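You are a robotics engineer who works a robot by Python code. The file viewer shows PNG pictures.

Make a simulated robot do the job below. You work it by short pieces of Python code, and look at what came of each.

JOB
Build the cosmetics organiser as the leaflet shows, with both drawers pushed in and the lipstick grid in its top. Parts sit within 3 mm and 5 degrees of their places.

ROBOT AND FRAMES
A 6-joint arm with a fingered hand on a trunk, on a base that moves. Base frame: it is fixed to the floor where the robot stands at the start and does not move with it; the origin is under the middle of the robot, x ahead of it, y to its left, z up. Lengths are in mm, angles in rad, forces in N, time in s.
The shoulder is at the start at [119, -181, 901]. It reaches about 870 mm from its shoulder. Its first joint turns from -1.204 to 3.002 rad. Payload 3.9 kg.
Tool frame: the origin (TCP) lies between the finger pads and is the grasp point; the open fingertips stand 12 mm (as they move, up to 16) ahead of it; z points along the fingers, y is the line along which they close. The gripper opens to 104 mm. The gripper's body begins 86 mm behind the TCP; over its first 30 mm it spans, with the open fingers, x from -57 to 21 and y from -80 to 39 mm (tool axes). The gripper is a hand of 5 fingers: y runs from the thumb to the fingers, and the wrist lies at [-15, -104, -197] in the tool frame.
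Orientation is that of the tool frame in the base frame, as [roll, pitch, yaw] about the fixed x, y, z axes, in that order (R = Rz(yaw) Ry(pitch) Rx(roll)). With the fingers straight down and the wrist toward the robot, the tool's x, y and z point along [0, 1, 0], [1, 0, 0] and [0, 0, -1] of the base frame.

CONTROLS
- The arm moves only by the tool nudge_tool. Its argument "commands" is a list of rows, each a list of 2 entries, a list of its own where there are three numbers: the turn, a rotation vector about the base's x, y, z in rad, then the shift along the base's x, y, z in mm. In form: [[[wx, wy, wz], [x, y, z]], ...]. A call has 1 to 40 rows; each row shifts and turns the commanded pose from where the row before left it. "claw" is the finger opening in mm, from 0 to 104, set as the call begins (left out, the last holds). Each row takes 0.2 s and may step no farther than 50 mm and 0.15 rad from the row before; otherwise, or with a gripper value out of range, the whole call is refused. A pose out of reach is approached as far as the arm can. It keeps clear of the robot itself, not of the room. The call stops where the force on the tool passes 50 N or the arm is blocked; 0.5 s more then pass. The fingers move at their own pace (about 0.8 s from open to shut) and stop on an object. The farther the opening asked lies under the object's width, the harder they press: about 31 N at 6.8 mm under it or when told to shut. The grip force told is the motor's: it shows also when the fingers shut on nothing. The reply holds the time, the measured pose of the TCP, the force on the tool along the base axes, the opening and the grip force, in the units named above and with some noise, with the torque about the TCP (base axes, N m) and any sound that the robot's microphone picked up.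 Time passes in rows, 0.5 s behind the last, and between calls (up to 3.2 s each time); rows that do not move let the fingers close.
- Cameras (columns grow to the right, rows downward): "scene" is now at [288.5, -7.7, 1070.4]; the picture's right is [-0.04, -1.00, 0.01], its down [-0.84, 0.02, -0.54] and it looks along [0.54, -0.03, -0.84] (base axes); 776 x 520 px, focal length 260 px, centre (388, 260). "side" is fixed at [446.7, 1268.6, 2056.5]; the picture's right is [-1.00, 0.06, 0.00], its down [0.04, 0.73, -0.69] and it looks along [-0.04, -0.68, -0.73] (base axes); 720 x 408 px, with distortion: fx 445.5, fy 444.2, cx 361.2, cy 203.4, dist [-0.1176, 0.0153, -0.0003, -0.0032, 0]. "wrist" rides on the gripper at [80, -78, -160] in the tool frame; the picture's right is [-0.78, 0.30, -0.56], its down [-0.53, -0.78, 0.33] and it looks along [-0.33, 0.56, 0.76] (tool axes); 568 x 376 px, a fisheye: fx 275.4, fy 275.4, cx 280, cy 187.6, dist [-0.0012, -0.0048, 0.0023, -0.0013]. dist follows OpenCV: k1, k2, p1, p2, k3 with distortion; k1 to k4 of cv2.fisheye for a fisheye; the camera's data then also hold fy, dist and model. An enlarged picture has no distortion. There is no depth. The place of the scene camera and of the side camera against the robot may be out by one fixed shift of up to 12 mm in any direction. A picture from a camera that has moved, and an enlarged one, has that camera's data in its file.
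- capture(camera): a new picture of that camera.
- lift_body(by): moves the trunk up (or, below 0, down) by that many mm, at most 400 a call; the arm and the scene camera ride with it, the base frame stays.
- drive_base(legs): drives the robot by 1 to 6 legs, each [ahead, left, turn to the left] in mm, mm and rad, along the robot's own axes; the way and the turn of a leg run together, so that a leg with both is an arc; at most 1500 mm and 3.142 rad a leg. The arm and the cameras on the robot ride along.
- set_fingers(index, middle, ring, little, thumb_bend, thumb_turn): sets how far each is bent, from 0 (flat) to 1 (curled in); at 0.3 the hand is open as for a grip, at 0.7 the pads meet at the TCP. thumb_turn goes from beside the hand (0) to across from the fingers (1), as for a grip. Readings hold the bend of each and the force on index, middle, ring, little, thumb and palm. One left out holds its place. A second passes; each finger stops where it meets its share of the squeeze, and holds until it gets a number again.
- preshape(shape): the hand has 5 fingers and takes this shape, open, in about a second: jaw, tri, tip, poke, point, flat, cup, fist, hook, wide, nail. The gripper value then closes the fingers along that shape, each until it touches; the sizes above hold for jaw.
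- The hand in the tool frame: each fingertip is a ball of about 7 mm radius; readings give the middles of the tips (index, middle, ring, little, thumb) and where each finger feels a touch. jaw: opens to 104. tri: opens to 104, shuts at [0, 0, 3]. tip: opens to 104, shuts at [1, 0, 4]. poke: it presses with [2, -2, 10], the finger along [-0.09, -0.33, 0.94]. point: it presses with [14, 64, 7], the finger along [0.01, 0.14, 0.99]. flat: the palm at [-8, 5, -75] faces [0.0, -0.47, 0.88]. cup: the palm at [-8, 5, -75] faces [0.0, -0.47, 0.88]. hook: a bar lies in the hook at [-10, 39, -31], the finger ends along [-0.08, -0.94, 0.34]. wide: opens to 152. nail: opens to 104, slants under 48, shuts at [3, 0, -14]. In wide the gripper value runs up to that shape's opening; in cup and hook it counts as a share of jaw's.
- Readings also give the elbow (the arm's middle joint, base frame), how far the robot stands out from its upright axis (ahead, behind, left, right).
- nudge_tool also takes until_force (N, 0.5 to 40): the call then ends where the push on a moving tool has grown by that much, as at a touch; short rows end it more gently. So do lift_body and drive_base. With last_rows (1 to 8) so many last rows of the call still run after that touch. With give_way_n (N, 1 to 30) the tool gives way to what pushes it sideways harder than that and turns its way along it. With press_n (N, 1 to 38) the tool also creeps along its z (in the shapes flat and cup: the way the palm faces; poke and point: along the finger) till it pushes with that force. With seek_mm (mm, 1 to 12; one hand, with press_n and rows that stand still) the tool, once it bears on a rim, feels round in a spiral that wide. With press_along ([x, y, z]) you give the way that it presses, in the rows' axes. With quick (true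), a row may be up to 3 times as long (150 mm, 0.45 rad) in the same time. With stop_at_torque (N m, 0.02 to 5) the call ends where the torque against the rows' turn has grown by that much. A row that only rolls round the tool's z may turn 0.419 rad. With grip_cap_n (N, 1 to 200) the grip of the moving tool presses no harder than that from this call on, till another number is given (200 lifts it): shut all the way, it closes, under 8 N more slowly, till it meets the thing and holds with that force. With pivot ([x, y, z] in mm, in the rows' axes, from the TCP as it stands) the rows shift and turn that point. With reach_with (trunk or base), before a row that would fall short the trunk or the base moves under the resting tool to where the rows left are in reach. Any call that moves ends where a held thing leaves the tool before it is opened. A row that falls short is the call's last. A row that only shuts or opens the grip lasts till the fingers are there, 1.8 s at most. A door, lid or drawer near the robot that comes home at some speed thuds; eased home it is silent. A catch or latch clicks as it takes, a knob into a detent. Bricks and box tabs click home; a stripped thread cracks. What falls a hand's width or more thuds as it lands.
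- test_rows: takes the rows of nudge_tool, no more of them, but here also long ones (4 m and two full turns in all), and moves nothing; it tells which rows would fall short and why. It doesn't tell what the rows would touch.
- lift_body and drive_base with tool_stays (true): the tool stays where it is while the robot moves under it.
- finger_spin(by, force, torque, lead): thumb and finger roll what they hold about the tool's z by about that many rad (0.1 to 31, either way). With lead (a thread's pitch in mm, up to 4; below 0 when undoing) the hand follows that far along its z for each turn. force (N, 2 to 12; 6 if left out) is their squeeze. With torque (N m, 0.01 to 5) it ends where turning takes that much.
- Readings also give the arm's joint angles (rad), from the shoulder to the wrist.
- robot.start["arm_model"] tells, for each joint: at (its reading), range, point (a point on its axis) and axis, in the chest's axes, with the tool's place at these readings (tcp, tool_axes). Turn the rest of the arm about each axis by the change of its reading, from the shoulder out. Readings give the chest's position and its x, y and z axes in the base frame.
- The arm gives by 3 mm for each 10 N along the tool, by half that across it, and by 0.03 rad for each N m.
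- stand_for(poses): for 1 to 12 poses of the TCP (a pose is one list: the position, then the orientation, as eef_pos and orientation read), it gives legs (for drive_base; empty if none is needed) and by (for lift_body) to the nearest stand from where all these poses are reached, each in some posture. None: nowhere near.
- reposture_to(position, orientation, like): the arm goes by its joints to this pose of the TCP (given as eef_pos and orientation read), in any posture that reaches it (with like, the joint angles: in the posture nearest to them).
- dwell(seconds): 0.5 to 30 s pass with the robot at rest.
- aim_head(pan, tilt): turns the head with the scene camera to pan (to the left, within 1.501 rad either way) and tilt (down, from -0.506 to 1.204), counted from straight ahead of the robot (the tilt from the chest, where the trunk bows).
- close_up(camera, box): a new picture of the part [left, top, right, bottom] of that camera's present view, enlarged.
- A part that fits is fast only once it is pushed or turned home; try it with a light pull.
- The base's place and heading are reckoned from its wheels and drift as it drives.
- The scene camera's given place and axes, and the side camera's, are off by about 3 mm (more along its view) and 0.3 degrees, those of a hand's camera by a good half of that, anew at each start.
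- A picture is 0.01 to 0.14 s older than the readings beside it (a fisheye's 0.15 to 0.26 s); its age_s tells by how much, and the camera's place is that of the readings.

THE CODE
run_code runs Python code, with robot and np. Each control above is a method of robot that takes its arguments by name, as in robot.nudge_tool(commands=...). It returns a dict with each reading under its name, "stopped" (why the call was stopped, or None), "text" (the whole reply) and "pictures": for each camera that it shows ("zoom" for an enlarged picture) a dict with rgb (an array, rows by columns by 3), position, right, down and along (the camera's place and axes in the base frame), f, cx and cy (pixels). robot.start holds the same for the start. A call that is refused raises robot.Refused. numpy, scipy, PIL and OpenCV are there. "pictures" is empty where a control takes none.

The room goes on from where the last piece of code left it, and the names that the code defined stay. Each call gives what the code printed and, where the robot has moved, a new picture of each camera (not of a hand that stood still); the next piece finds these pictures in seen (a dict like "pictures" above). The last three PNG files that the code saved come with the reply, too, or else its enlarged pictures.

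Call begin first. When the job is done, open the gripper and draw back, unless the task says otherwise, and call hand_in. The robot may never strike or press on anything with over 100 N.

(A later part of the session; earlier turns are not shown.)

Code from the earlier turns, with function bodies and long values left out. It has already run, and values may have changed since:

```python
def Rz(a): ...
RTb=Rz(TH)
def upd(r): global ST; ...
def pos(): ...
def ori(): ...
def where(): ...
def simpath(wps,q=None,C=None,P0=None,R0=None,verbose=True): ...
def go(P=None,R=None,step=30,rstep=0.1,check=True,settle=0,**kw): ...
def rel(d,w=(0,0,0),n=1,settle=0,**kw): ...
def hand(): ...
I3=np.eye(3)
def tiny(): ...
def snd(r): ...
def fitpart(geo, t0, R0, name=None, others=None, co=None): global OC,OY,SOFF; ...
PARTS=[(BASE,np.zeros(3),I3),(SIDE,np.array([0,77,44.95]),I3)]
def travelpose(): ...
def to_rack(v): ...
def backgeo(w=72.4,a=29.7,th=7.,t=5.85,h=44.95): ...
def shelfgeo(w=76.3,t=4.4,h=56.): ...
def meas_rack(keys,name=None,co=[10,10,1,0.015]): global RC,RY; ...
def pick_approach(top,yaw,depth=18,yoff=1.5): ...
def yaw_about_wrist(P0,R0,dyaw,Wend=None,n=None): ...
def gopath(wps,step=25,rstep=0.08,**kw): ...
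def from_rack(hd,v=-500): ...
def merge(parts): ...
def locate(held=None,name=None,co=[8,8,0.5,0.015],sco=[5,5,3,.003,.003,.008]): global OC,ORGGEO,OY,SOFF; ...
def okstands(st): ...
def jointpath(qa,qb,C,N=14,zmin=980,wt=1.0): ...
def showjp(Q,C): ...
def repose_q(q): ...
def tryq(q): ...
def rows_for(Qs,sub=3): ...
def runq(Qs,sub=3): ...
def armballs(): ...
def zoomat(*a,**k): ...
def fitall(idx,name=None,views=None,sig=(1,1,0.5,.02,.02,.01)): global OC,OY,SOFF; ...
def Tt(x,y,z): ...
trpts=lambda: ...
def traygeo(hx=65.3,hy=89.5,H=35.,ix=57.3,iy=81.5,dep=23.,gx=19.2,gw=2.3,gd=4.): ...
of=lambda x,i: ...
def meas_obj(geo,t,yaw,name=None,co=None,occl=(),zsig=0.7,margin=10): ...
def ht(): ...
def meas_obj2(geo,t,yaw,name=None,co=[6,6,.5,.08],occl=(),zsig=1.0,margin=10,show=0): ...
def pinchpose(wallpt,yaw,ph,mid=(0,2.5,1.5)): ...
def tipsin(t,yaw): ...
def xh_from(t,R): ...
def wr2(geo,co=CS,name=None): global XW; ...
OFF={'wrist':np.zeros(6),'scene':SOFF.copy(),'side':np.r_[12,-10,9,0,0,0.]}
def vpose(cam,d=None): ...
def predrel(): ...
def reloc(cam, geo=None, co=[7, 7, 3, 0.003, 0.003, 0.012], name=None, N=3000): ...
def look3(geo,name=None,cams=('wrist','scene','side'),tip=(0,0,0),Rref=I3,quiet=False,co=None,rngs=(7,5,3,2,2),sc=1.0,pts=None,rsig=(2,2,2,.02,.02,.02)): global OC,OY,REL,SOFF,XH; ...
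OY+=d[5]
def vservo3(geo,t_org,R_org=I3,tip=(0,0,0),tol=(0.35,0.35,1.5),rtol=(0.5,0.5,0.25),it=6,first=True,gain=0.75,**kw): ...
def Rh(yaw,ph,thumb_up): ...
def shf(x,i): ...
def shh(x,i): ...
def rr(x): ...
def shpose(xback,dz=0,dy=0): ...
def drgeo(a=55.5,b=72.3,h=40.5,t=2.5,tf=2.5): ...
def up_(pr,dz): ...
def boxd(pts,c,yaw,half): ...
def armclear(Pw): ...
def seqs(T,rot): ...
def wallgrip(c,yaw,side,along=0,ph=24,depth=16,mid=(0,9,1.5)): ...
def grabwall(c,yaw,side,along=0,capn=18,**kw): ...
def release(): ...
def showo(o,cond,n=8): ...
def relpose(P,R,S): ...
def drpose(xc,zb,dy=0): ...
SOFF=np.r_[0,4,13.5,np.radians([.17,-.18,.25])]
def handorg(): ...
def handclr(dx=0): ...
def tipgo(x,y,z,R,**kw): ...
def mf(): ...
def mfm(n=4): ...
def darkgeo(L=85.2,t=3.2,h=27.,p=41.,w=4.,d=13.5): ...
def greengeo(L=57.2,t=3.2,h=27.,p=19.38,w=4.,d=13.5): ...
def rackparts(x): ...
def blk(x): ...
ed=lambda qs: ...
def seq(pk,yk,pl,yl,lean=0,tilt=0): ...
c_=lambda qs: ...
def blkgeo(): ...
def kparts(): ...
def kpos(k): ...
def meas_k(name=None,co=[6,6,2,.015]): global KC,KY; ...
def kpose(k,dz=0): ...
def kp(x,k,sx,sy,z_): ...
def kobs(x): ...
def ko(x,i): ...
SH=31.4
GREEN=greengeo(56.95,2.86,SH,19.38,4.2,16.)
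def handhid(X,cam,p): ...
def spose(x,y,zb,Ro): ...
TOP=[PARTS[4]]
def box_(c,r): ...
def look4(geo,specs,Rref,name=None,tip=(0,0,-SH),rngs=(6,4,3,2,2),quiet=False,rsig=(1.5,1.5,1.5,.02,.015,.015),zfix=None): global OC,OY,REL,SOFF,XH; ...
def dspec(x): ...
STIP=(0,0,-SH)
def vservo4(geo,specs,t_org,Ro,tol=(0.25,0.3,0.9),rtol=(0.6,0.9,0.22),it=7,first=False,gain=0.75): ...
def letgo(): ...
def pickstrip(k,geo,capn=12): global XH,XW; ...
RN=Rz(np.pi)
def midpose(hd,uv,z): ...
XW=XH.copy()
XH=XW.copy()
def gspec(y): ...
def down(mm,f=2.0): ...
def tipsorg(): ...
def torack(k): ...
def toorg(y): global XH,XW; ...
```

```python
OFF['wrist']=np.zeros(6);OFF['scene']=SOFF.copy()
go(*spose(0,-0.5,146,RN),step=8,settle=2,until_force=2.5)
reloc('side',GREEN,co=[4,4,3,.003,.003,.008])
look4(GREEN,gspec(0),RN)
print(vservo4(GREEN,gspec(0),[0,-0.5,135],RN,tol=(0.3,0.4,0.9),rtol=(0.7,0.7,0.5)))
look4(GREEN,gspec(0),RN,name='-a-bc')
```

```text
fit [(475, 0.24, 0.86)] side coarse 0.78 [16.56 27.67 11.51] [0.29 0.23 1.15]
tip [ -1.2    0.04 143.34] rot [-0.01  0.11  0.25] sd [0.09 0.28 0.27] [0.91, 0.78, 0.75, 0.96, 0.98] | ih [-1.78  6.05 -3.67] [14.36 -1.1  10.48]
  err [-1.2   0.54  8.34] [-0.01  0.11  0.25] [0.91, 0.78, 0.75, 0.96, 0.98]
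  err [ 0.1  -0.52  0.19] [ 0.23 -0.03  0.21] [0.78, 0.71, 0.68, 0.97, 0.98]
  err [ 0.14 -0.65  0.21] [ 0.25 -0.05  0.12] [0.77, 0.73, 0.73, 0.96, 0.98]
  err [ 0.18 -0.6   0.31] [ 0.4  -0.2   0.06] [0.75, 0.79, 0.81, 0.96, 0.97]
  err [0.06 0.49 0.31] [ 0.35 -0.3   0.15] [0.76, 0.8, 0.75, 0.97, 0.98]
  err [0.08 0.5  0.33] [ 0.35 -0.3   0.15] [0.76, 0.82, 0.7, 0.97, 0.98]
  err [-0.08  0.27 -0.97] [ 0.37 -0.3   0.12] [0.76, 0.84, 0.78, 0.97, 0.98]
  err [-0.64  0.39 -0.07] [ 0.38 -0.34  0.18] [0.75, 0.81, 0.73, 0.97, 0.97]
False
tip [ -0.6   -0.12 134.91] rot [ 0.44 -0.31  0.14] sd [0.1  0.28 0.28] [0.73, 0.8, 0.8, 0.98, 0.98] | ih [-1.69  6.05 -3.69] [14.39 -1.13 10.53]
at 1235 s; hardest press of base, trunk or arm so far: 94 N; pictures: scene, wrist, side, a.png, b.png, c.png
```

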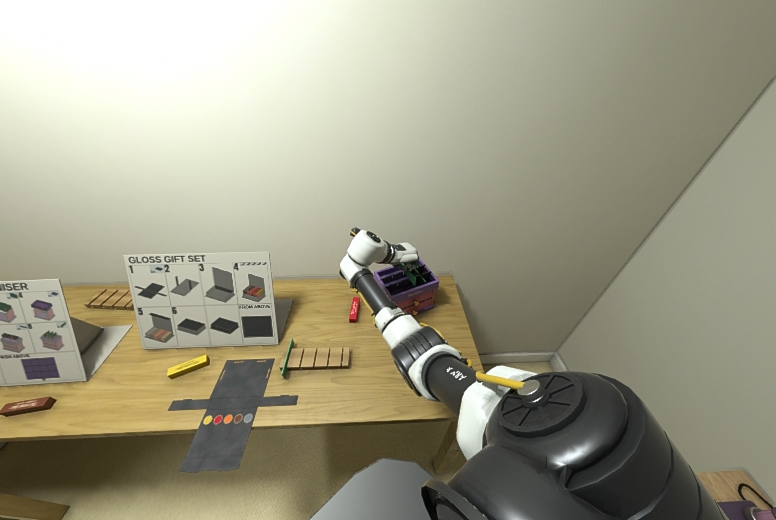

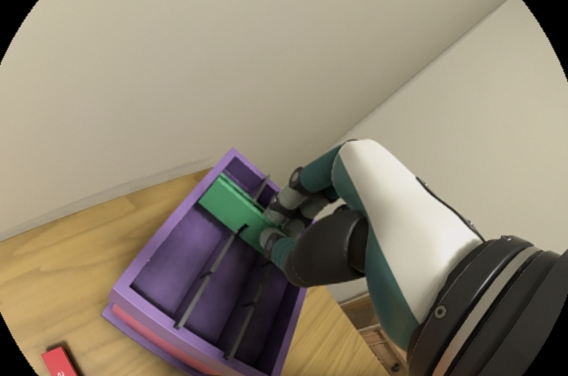

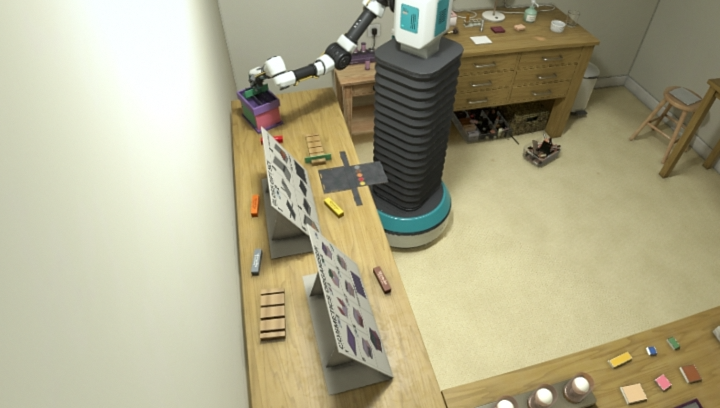

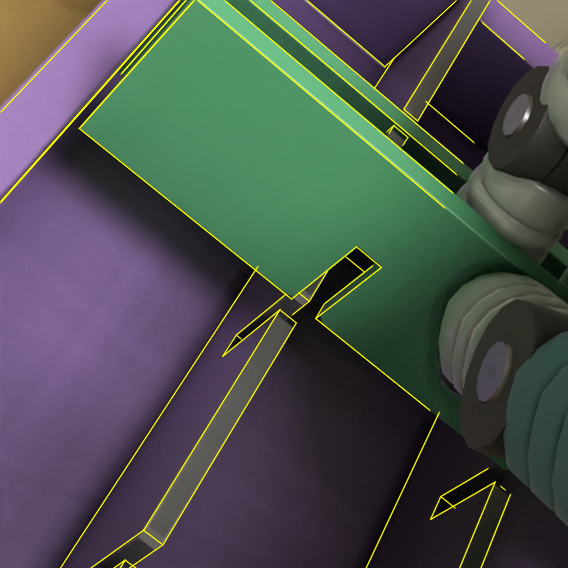

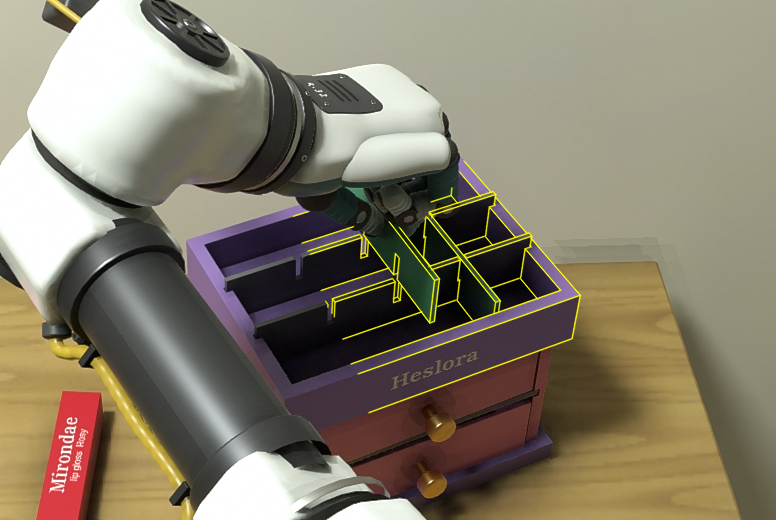

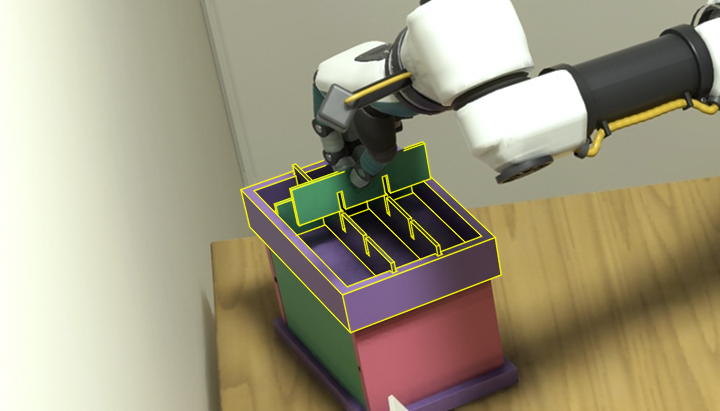

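```python
def sink(y,zs,tol=(0.6,0.7)):
    tp=REL[0]+REL[1]@np.array(STIP)
    for z in zs:
        e=np.array([0,y,z])-tp;e[:2]*=0.8
        rel(Rz(OY)@e,n=max(1,int(np.ceil(abs(e[2])/1.5))),until_force=2.0,settle=2);s=ST['stopped'];F=ST['force']
        tp,w=look4(GREEN,gspec(y),RN,rngs=(5,3,2),quiet=True);print(z,'tip',tp,'rot',w,'F',F,'ff',ST['finger forces'],'stop' if s else '')
        if s or abs(tp[0])>tol[0] or abs(tp[1]-y)>tol[1]: return False
    return True
print(sink(-0.5,[133,130,126.5,122,118]));tiny()
```

```text
133 tip [  0.14  -0.91 133.21] rot [ 0.51 -0.16  0.02] F [0.3, -0.4, -0.5] ff [6.6, 4.1, 0.0, 0.0, 10.6, 0.1] 
130 tip [  0.21  -1.09 130.03] rot [ 0.44 -0.31  0.08] F [0.0, 0.2, -0.4] ff [6.5, 4.2, 0.0, 0.0, 10.6, 0.1] 
126.5 tip [  0.29  -0.35 125.8 ] rot [ 0.42 -0.33  0.08] F [0.0, -0.6, 0.4] ff [6.4, 4.1, 0.0, 0.1, 10.6, 0.0] 
122 tip [  0.18  -0.45 122.43] rot [ 0.44 -0.35  0.14] F [-0.5, 0.4, -0.7] ff [6.5, 4.0, 0.0, 0.1, 10.7, 0.0] 
118 tip [  0.01  -0.36 117.8 ] rot [ 0.44 -0.17 -0.04] F [0.0, 0.7, -0.2] ff [6.5, 4.1, 0.0, 0.1, 10.6, 0.0] 
True
at 1241 s; hardest press of base, trunk or arm so far: 94 N; pictures: scene, wrist, side, t.png
```

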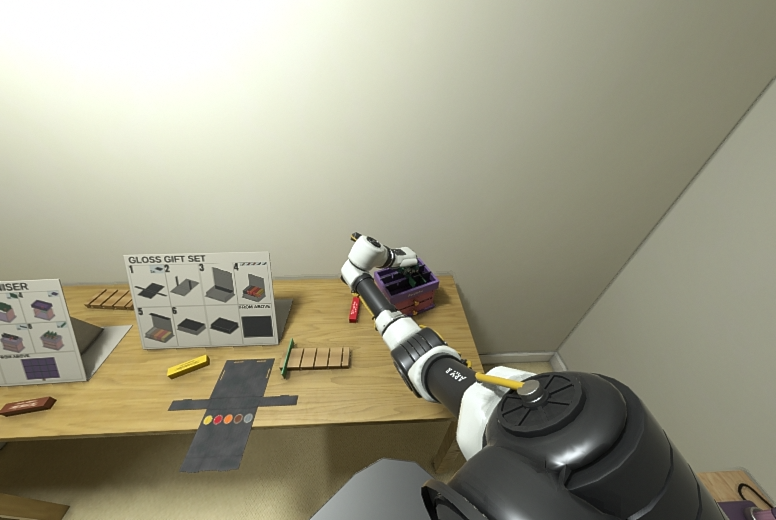

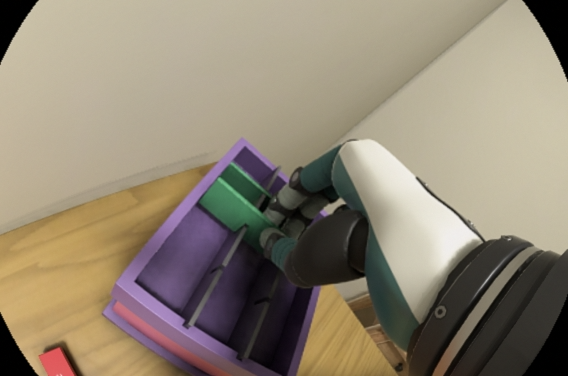

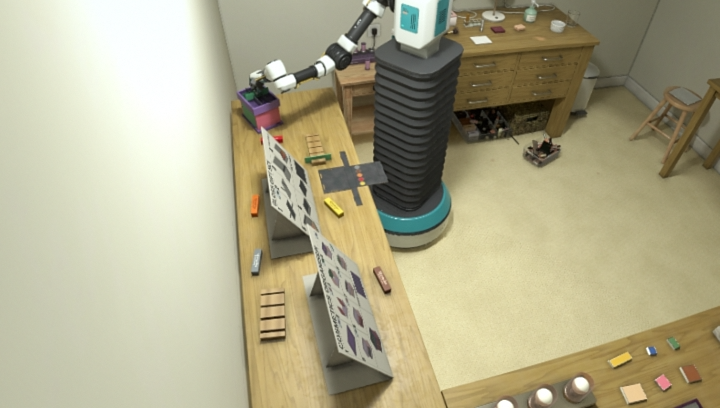

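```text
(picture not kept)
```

```python
print(sink(-0.5,[113,109.5]));print(tipsorg());look4(GREEN,gspec(0),RN,name='-a-b-')
```

```text
113 tip [  0.52   0.29 113.19] rot [-0.08  0.1   0.07] F [0.5, 0.4, -0.4] ff [6.5, 4.2, 0.0, 0.1, 10.6, 0.0] 
False
[[  9.3  -8.2 138.8]
 [ -8.3  -9.  140.8]
 [-28.2  17.7 192.6]
 [-41.   17.8 197.9]
 [  3.5   4.6 139.7]]
tip [  0.55   0.25 113.21] rot [-0.18  0.07  0.09] sd [0.12 0.31 0.31] [0.9, 0.86, 0.76, 0.97, 0.97] | ih [-1.36  5.4  -4.89] [14.19 -1.16 10.68]
at 1242 s; hardest press of base, trunk or arm so far: 94 N; pictures: scene, wrist, side, a.png, b.png
```

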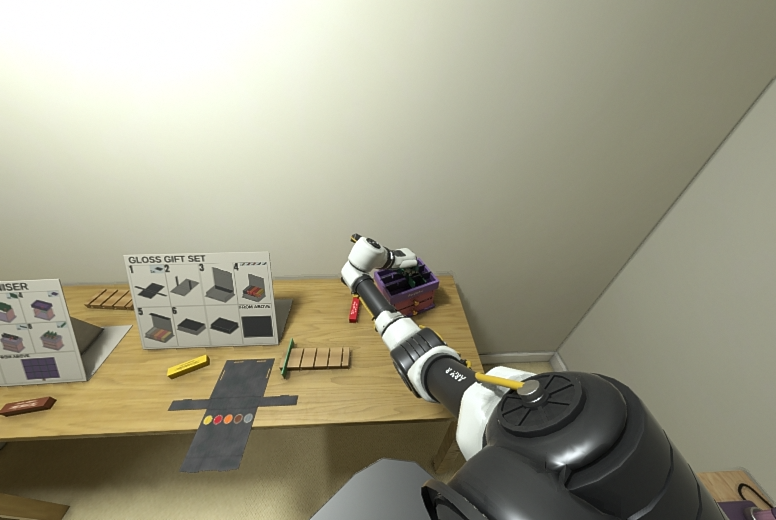

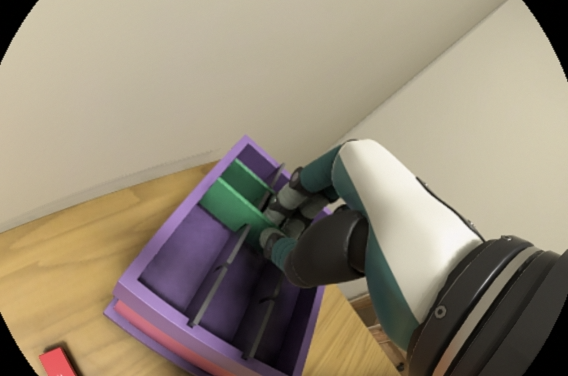

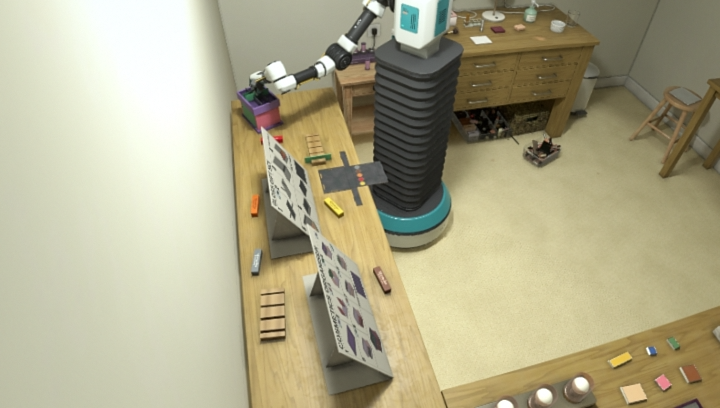

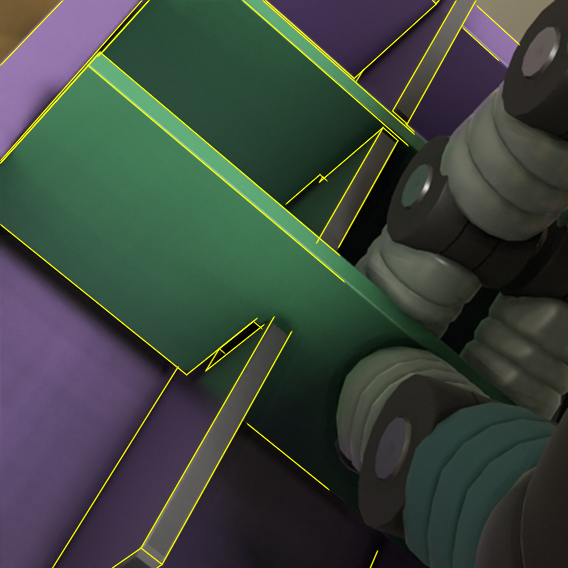

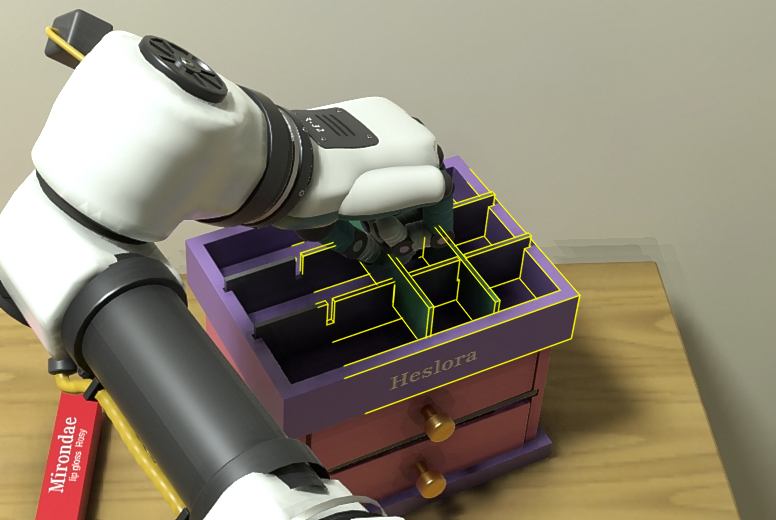

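```python
down(4,f=1.8);tp,w=look4(GREEN,gspec(0),RN,rngs=(5,3,2));print(tipsorg())
if tp[2]<111.5:
    letgo()
    PARTS.append((GREEN,np.array([0,-0.5,100.66+SH]),I3));TOP.append(PARTS[-1]);print(len(PARTS))
    x=fitall([10,11],name='ab',sig=(1,1,3,.02,.02,.01))
```

```text
stop None F [0.2, -0.3, -1.0] ff [6.4, 4.1, 0.0, 0.0, 10.7, 0.0]
tip [  0.29   0.11 109.83] rot [-0.05  0.06 -0.  ] sd [0.1  0.3  0.31] [0.9, 0.89, 0.81, 0.98, 0.97] | ih [-1.4   5.52 -4.68] [14.31 -1.27 10.78]
[[  7.6  -7.3 135.2]
 [-10.1  -8.  137.2]
 [-29.9  18.6 189. ]
 [-42.7  18.7 194.3]
 [  1.8   5.6 136.1]]
fingers gap 17.2 bend [0.62, 0.62, 0.95, 0.96, 0.65, 1.0] ff [0.0, 0.0, 0.0, 0.0, 0.0, 0.0] tips [[5.9, 18.3, 3.3], [-11.8, 17.7, 4.2], [-25.1, -6.9, -55.9], [-37.6, -8.0, -61.7], [0.1, -14.1, 2.8]]
None
12
fit [(1002, 0.27, 0.89), (494, 0.25, 0.93)] 
part 10 dev [-0.02 -0.05  0.33] [-0.02  0.2   0.26]
part 11 dev [ 0.02 -0.15 -0.19] [-1.08  0.4   0.38]
dorg [-1.87 -0.87  1.51] 0.04
at 1247 s; hardest press of base, trunk or arm so far: 94 N; pictures: scene, wrist, side, a.png, b.png
```

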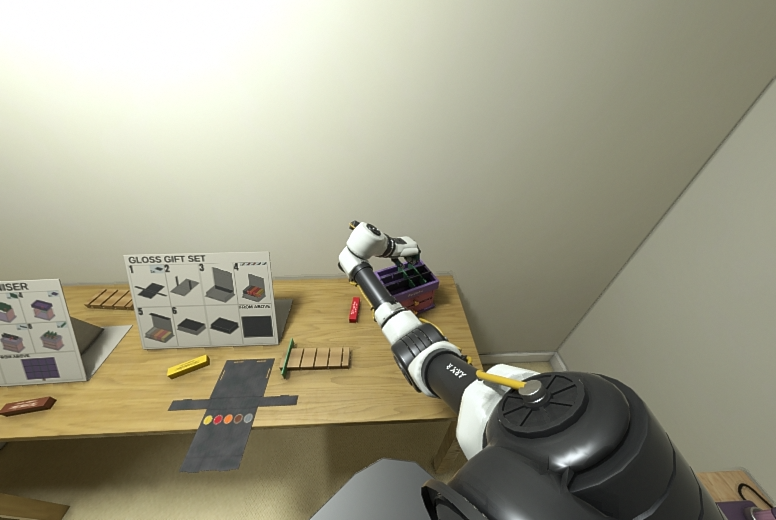

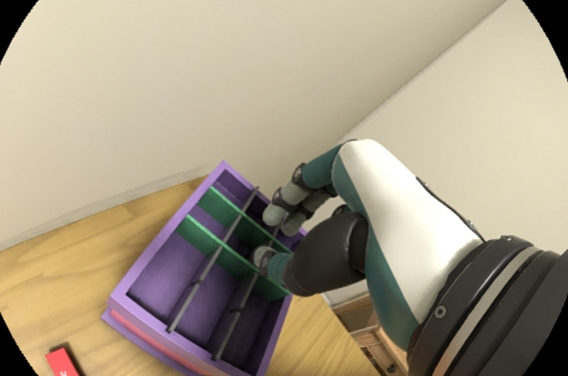

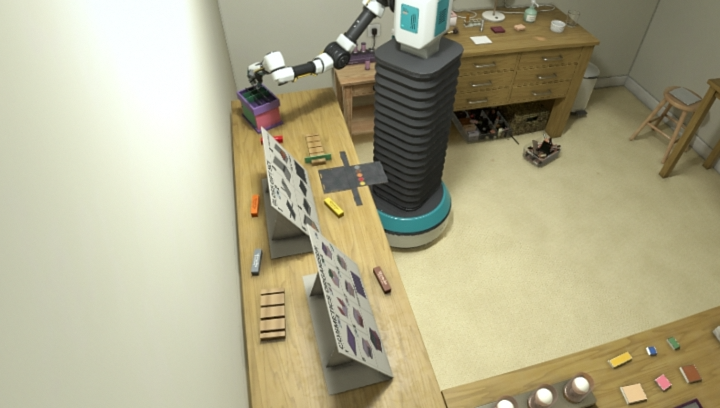

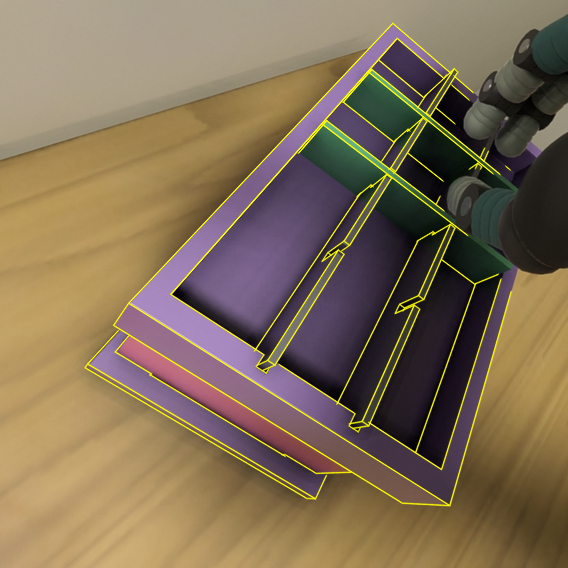

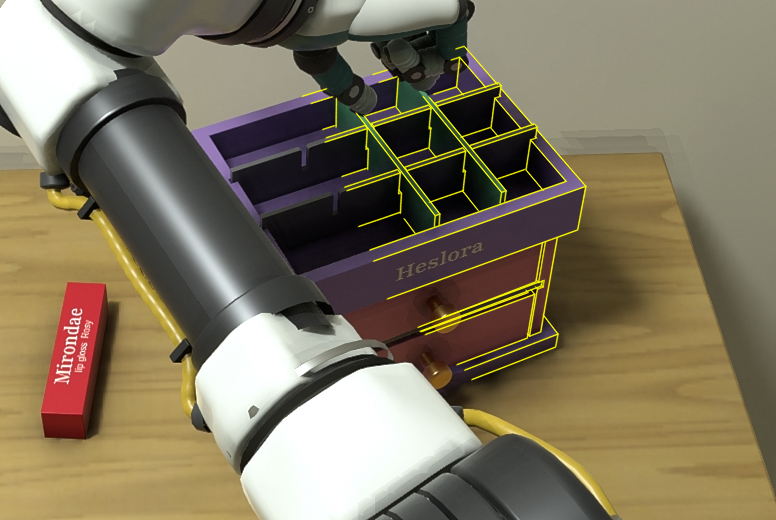

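```python
torack(0)
```

```text
sim ok mar 0.23 sg 0.31 clr 214 [ 0.53 -0.06  1.1   0.54 -1.24 -1.05]
robot uv [ -14.58 -538.75] hd 46.4 lift 380.0 q [ 0.52 -0.07  1.3   0.5  -1.41 -0.95] tcp uv [ 494.54 -284.9   870.4 ] elbow uv [ 236.89 -547.15 1050.9 ]
fingers gap 21.7 bend [0.6, 0.6, 0.95, 0.96, 0.64, 1.0] ff [0.0, 0.0, 0.0, 0.0, 0.1, 0.1] tips [[6.2, 20.0, 4.0], [-11.2, 19.8, 4.6], [-25.1, -6.9, -55.9], [-37.6, -8.0, -61.7], [-0.2, -16.2, 3.4]]
coarse 0.66 fit [(531, 0.14, 0.93), (285, 0.21, 0.94)] rack [ 492.42 -363.35  818.29] 8.39 delta [-0.04 -1.32  1.15] soff [-1.12  1.3  11.44] sd [0.05 0.03 0.13]
at 1259 s; hardest press of base, trunk or arm so far: 94 N; pictures: scene, wrist, side, a.png, b.png
```

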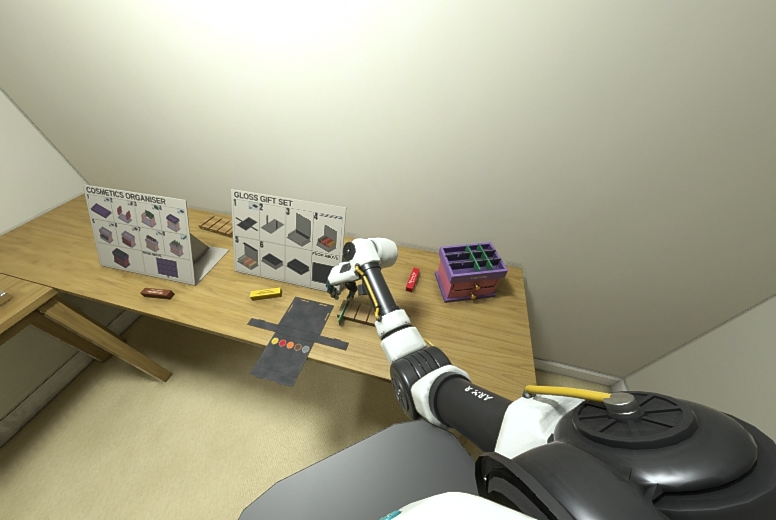

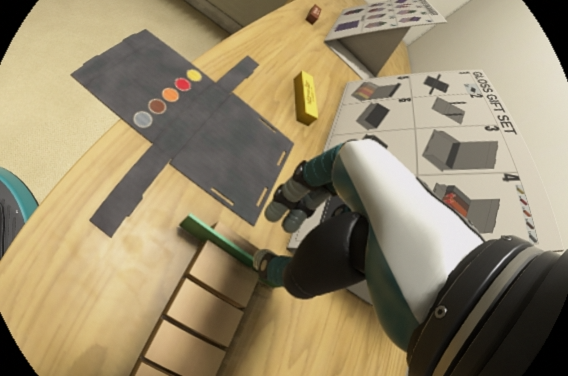

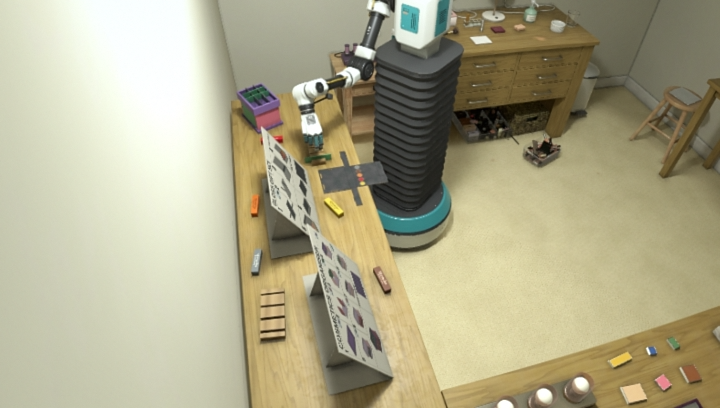

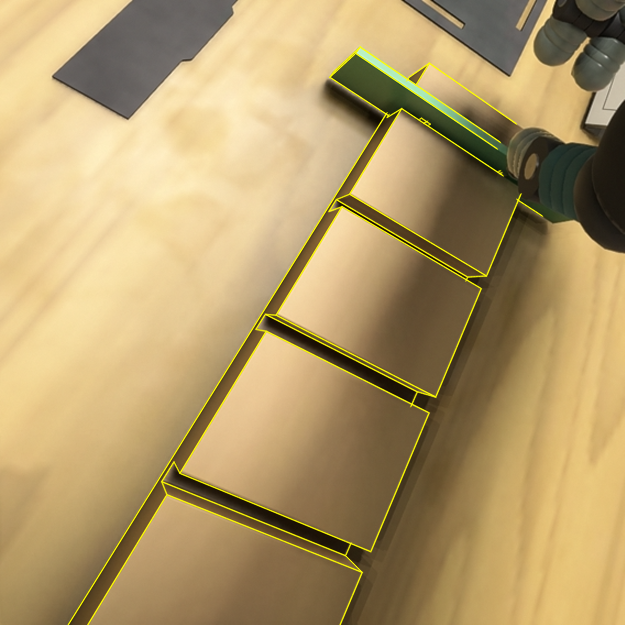

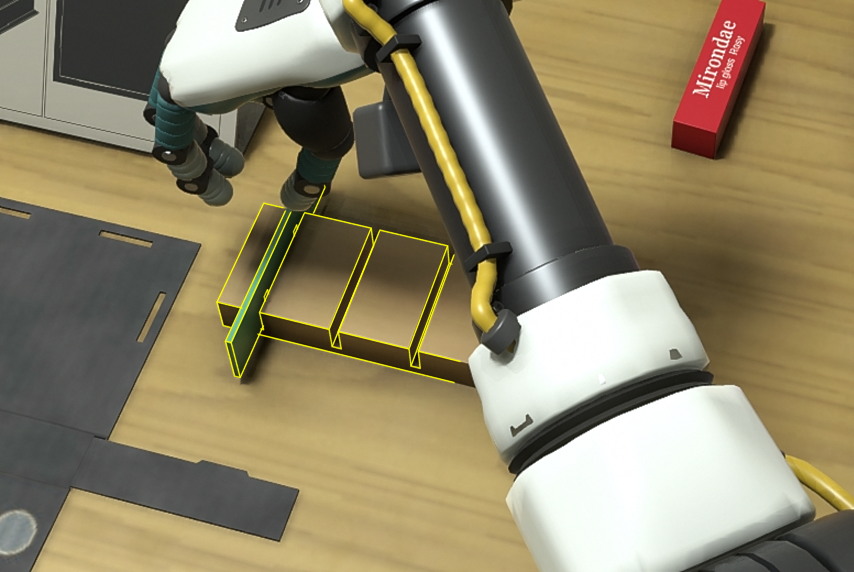

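```python
print(pickstrip(0,GREEN));hand()
```

```text
[[-10.9, 16.0, 14.1], [6.4, 17.4, 13.5], [-1.3, -19.4, 12.7]]
stop: None | pos [ 537.3 -199.5  816.4] ori [3.089, 0.003, -2.914] F [-0.3, -1.0, 0.7] M [0.02, 0.01, 0.02] gap 20.6 gf 0.1
[[-7.8, 13.4, -4.9], [9.6, 14.7, -5.4], [1.8, -21.3, -5.4]]
fingers gap 0.0 bend [0.66, 0.69, 0.95, 0.96, 0.72, 1.0] ff [5.6, 4.9, 0.1, 0.0, 9.8, 0.0] tips [[6.3, 11.5, 4.1], [-10.8, 10.2, 2.8], [-25.1, -6.9, -55.9], [-37.6, -8.0, -61.7], [2.1, -0.5, -0.1]]
   F [0.02, 0.63, -0.16] M [0.03, 0.01, -0.01] [[8.0, 8.3, 2.8], [-10.0, 6.0, 2.0], None, None, [1.2, 4.3, 0.6]]
[[-7.2, 5.2, -5.7], [10.0, 5.2, -4.4], [-2.0, -6.7, -2.1]]
stop: None | pos [ 536.5 -199.1  839. ] ori [3.089, 0.003, -2.914] F [0.2, 0.0, -0.1] M [0.02, -0.01, -0.01] gap 0.0 gf 10.2
fingers gap 0.0 bend [0.66, 0.69, 0.95, 0.96, 0.72, 1.0] ff [6.4, 3.9, 0.0, 0.1, 10.3, 0.0] tips [[8.2, 13.2, 3.7], [-11.2, 10.3, 2.0], [-25.1, -6.9, -55.9], [-37.6, -8.0, -61.7], [3.3, -0.8, -0.3]]
   F [-0.4, 0.04, -0.36] M [0.0, -0.01, 0.01] [[8.2, 7.3, 3.4], [-9.8, 4.3, 1.1], None, None, [1.7, 3.8, 1.2]]
1270.0 ih [ 0.15  4.61 -6.57] [11.81 -2.11  9.6 ] world [ 534.99 -195.14  871.44] ypr [ 3.59 -2.86 -8.44] [(132, 0.05, 0.99), (62, 0.06, 1.0)]
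True
fingers gap 0.0 bend [0.66, 0.69, 0.95, 0.96, 0.72, 1.0] ff [6.4, 3.9, 0.0, 0.1, 10.3, 0.0] tips [[8.2, 13.2, 3.7], [-11.2, 10.3, 2.0], [-25.1, -6.9, -55.9], [-37.6, -8.0, -61.7], [3.3, -0.8, -0.3]]
at 1270 s; hardest press of base, trunk or arm so far: 94 N; pictures: scene, wrist, side, a.png, b.png
```

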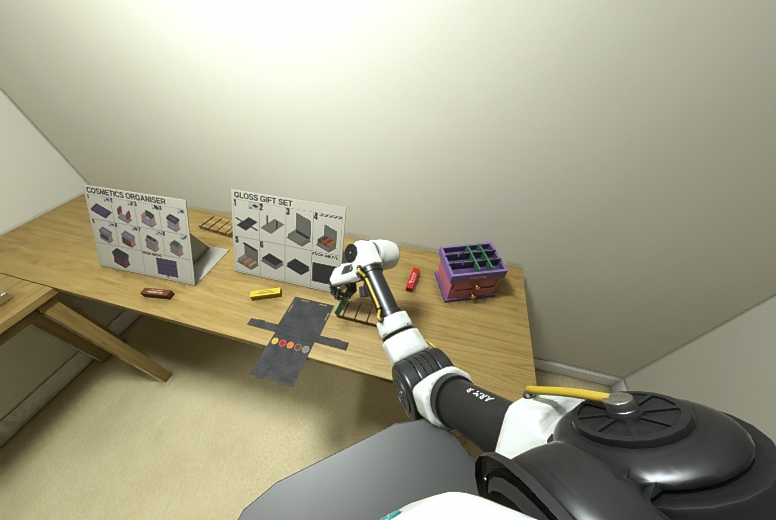

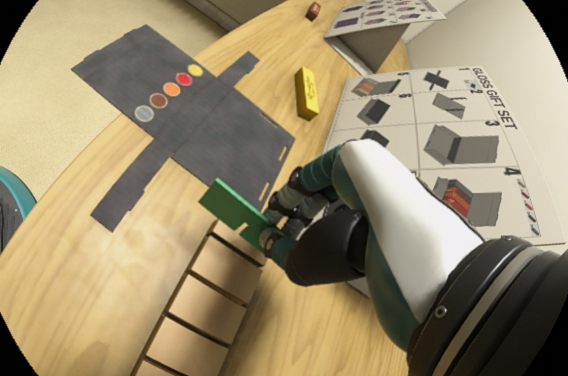

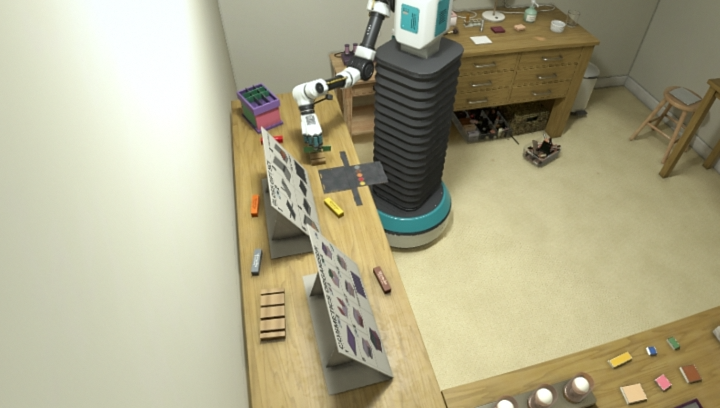

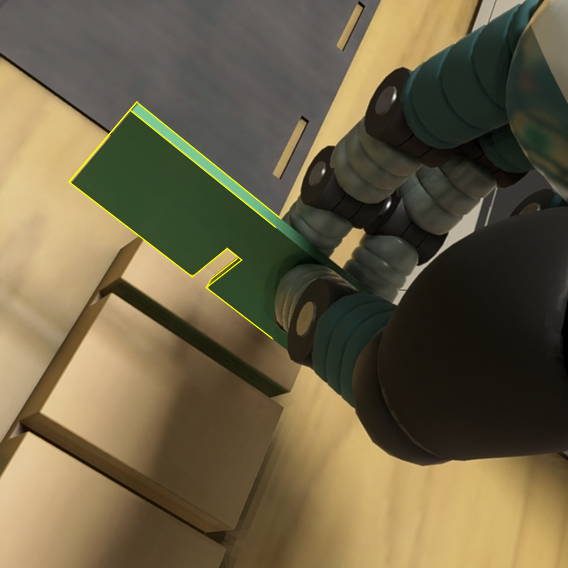

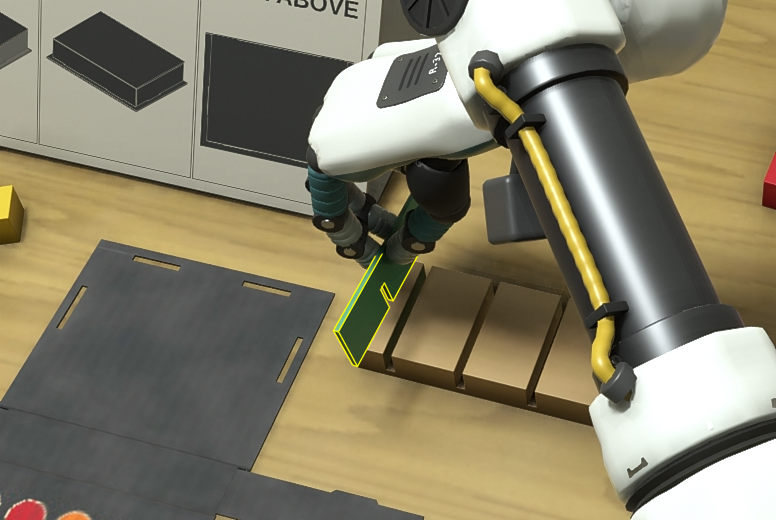

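```python
go(pos()+RTb@np.array([-5,-45,20]),step=15)
toorg(40.3)
```

```text
sim ok mar 0.22 sg 0.32 clr 151 [ 0.6   0.21  0.99 -0.68 -1.56  1.55]
robot uv [ -14.58 -538.75] hd 46.4 lift 380.0 q [ 0.64  0.22  1.16 -0.68 -1.72  1.41] tcp uv [ 681.02 -613.48  994.3 ] elbow uv [ 318.45 -610.37 1079.7 ]
fingers gap 0.0 bend [0.66, 0.69, 0.95, 0.96, 0.72, 1.0] ff [6.3, 3.9, 0.1, 0.0, 10.3, 0.0] tips [[8.2, 13.2, 3.7], [-11.2, 10.3, 2.0], [-25.1, -6.9, -55.9], [-37.6, -8.0, -61.7], [3.3, -0.8, -0.3]]
1282.5 ih [-0.58  5.76 -4.52] [13.16 -1.72 10.  ] world [ 778.18 -489.4   999.69] ypr [-149.26    0.01   -1.42] [(128, 0.25, 1.0), (69, 0.18, 0.96)]
fit [(756, 0.37, 0.78)] coarse 0.82 org [ 801.32 -523.59  796.29] 31.23 delta [-0.   -0.87 -0.25]
fit [(757, 0.27, 0.91)] coarse 0.80 SOFF [-4.25  3.04 14.8 ] [0.36 0.18 0.48]
at 1283 s; hardest press of base, trunk or arm so far: 94 N; pictures: scene, wrist, side, a.png, b.png
```

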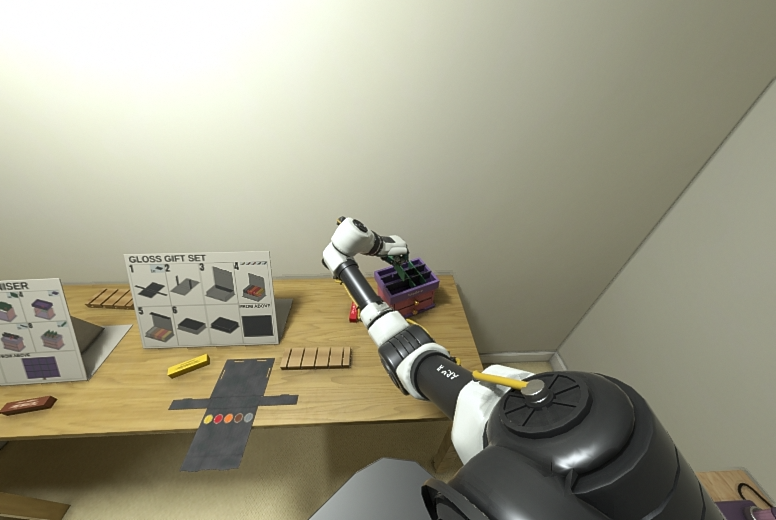

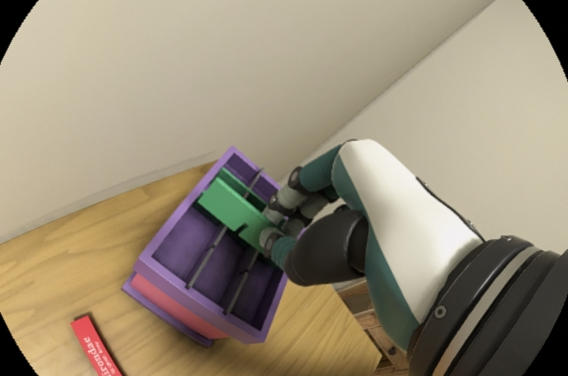

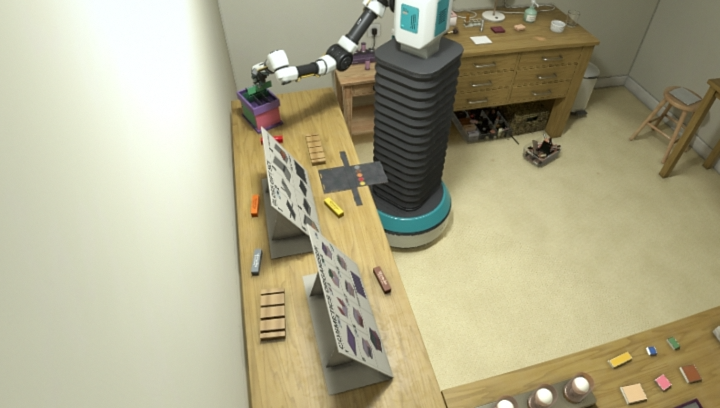

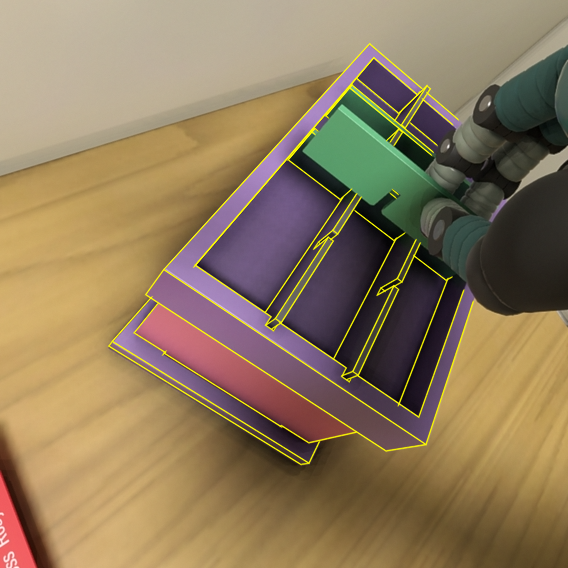

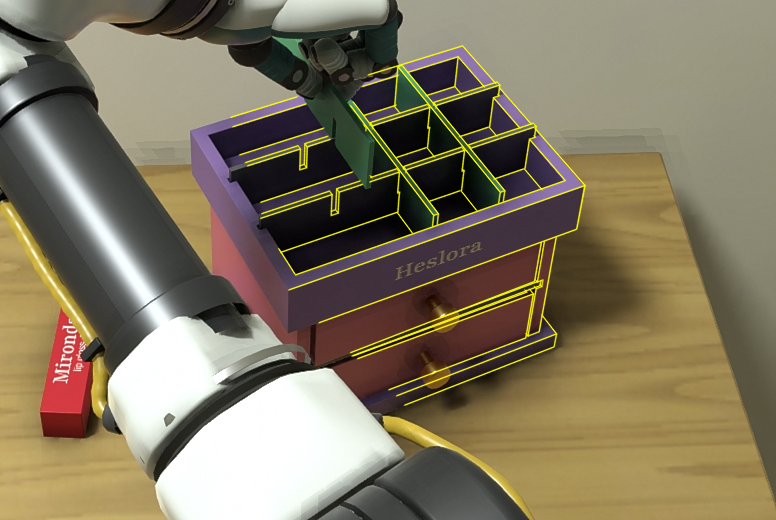

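```python
OFF['wrist']=np.zeros(6);OFF['scene']=SOFF.copy()
go(*spose(0,40.3,148,RN),step=8,settle=2,until_force=2.5)
reloc('side',GREEN,co=[4,4,3,.003,.003,.008])
look4(GREEN,gspec(40.8),RN)
print(vservo4(GREEN,gspec(40.8),[0,40.3,137],RN,tol=(0.7,0.7,1.2),rtol=(0.7,0.7,0.5),it=4))
look4(GREEN,gspec(40.8),RN,name='-a-bc')
```

```text
fit [(465, 0.26, 0.87)] side coarse 0.78 [15.98 28.65 11.08] [0.03 0.16 1.4 ]
tip [  0.22  40.64 147.08] rot [-0.32  0.17  0.01] sd [0.09 0.26 0.27] [0.88, 0.72, 0.81, 0.97, 0.98] | ih [-0.65  5.83 -4.43] [13.18 -1.68  9.98]
  err [ 0.22  0.34 10.08] [-0.32  0.17  0.01] [0.88, 0.72, 0.81, 0.97, 0.98]
  err [-0.16  0.03  0.96] [-0.1  -0.03 -0.12] [0.82, 0.69, 0.73, 0.97, 0.98]
True
tip [ -0.17  40.34 137.97] rot [-0.09 -0.06 -0.09] sd [0.09 0.26 0.28] [0.77, 0.7, 0.73, 0.97, 0.97] | ih [-0.74  6.07 -3.98] [13.34 -1.7  10.05]
at 1285 s; hardest press of base, trunk or arm so far: 94 N; pictures: scene, wrist, side, a.png, b.png, c.png
```

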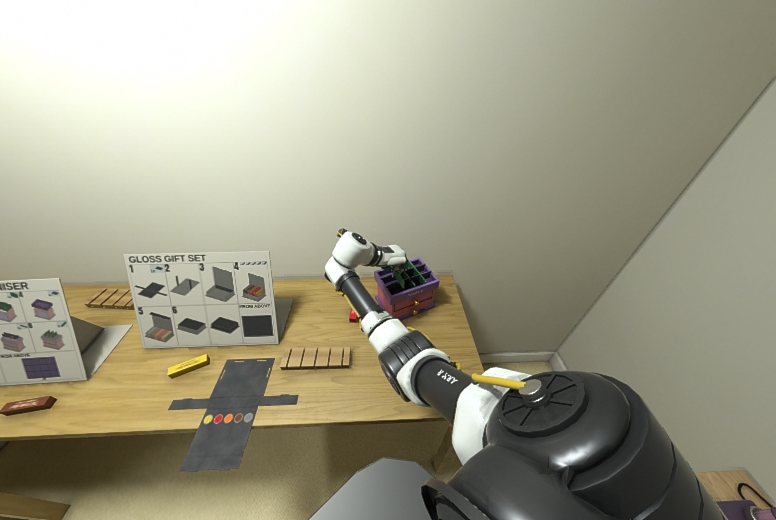

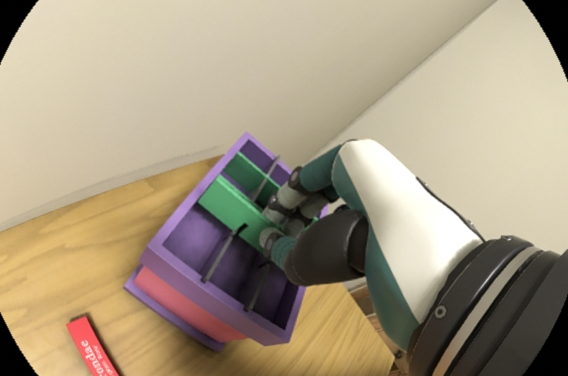

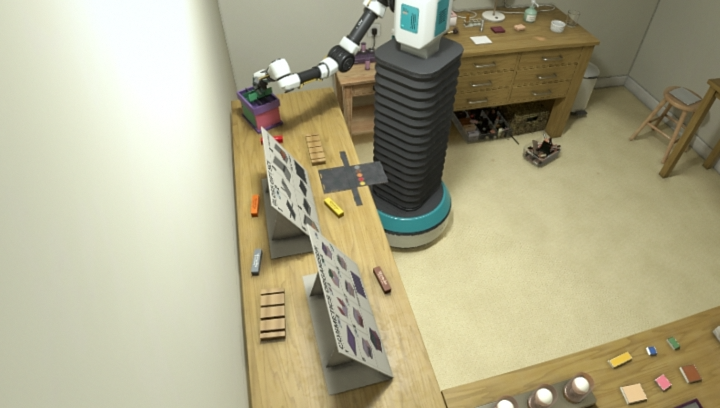

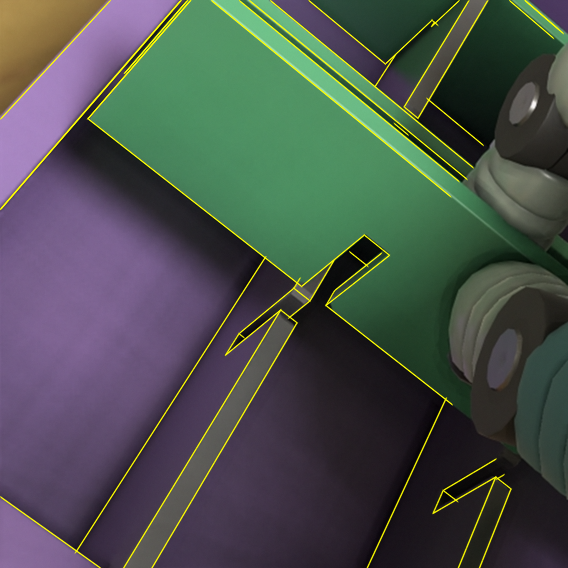

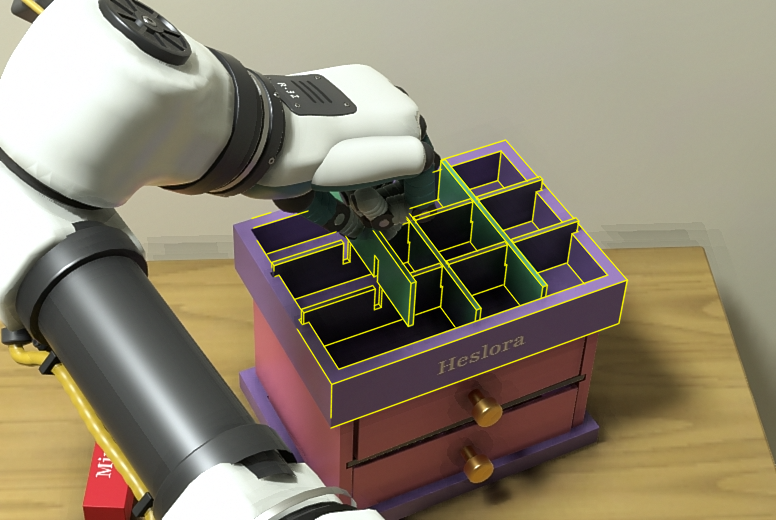

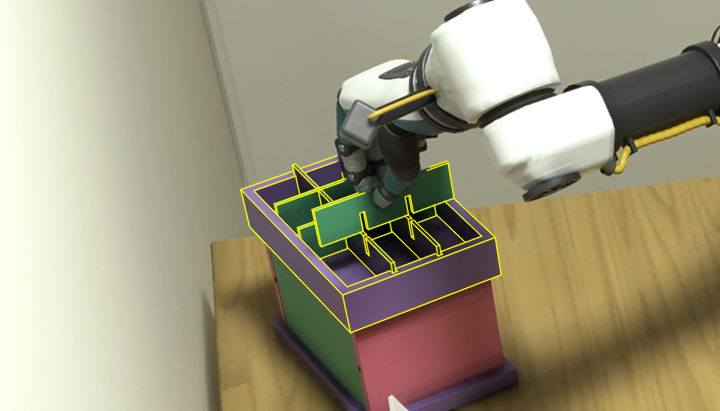

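```python
print(sink(40.3,[133.5,130,126.5,122,118]));tiny()
```

```text
133.5 tip [  0.12  41.15 133.38] rot [-0.05 -0.04 -0.12] F [0.6, -0.1, -0.4] ff [6.3, 4.0, 0.0, 0.1, 10.4, 0.0] 
False
at 1287 s; hardest press of base, trunk or arm so far: 94 N; pictures: scene, wrist, side, t.png
```

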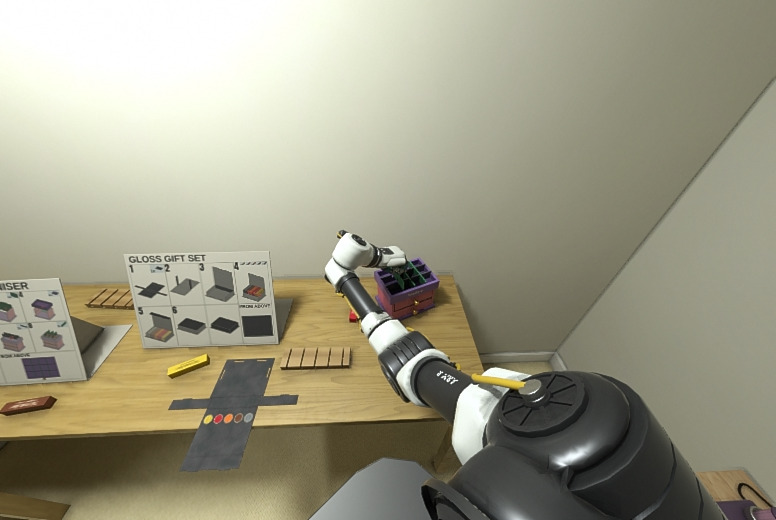

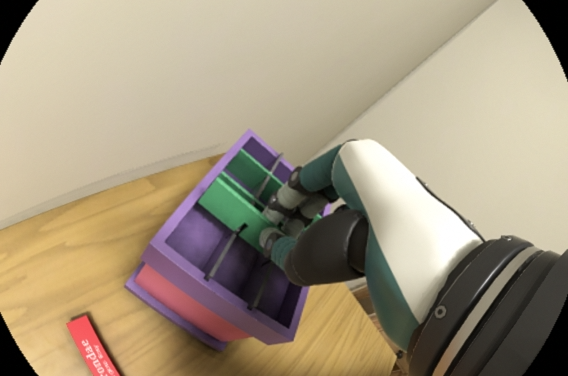

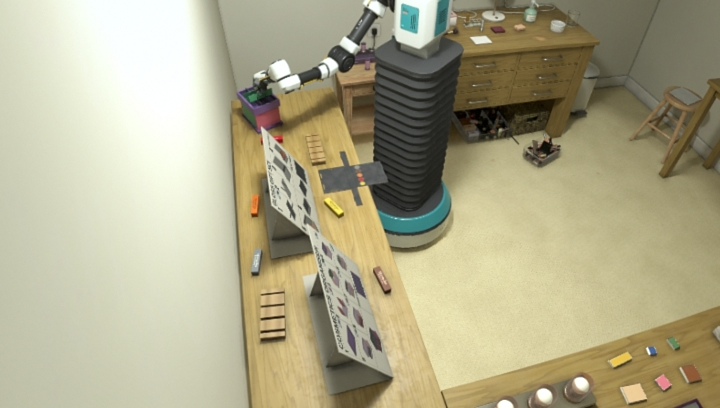

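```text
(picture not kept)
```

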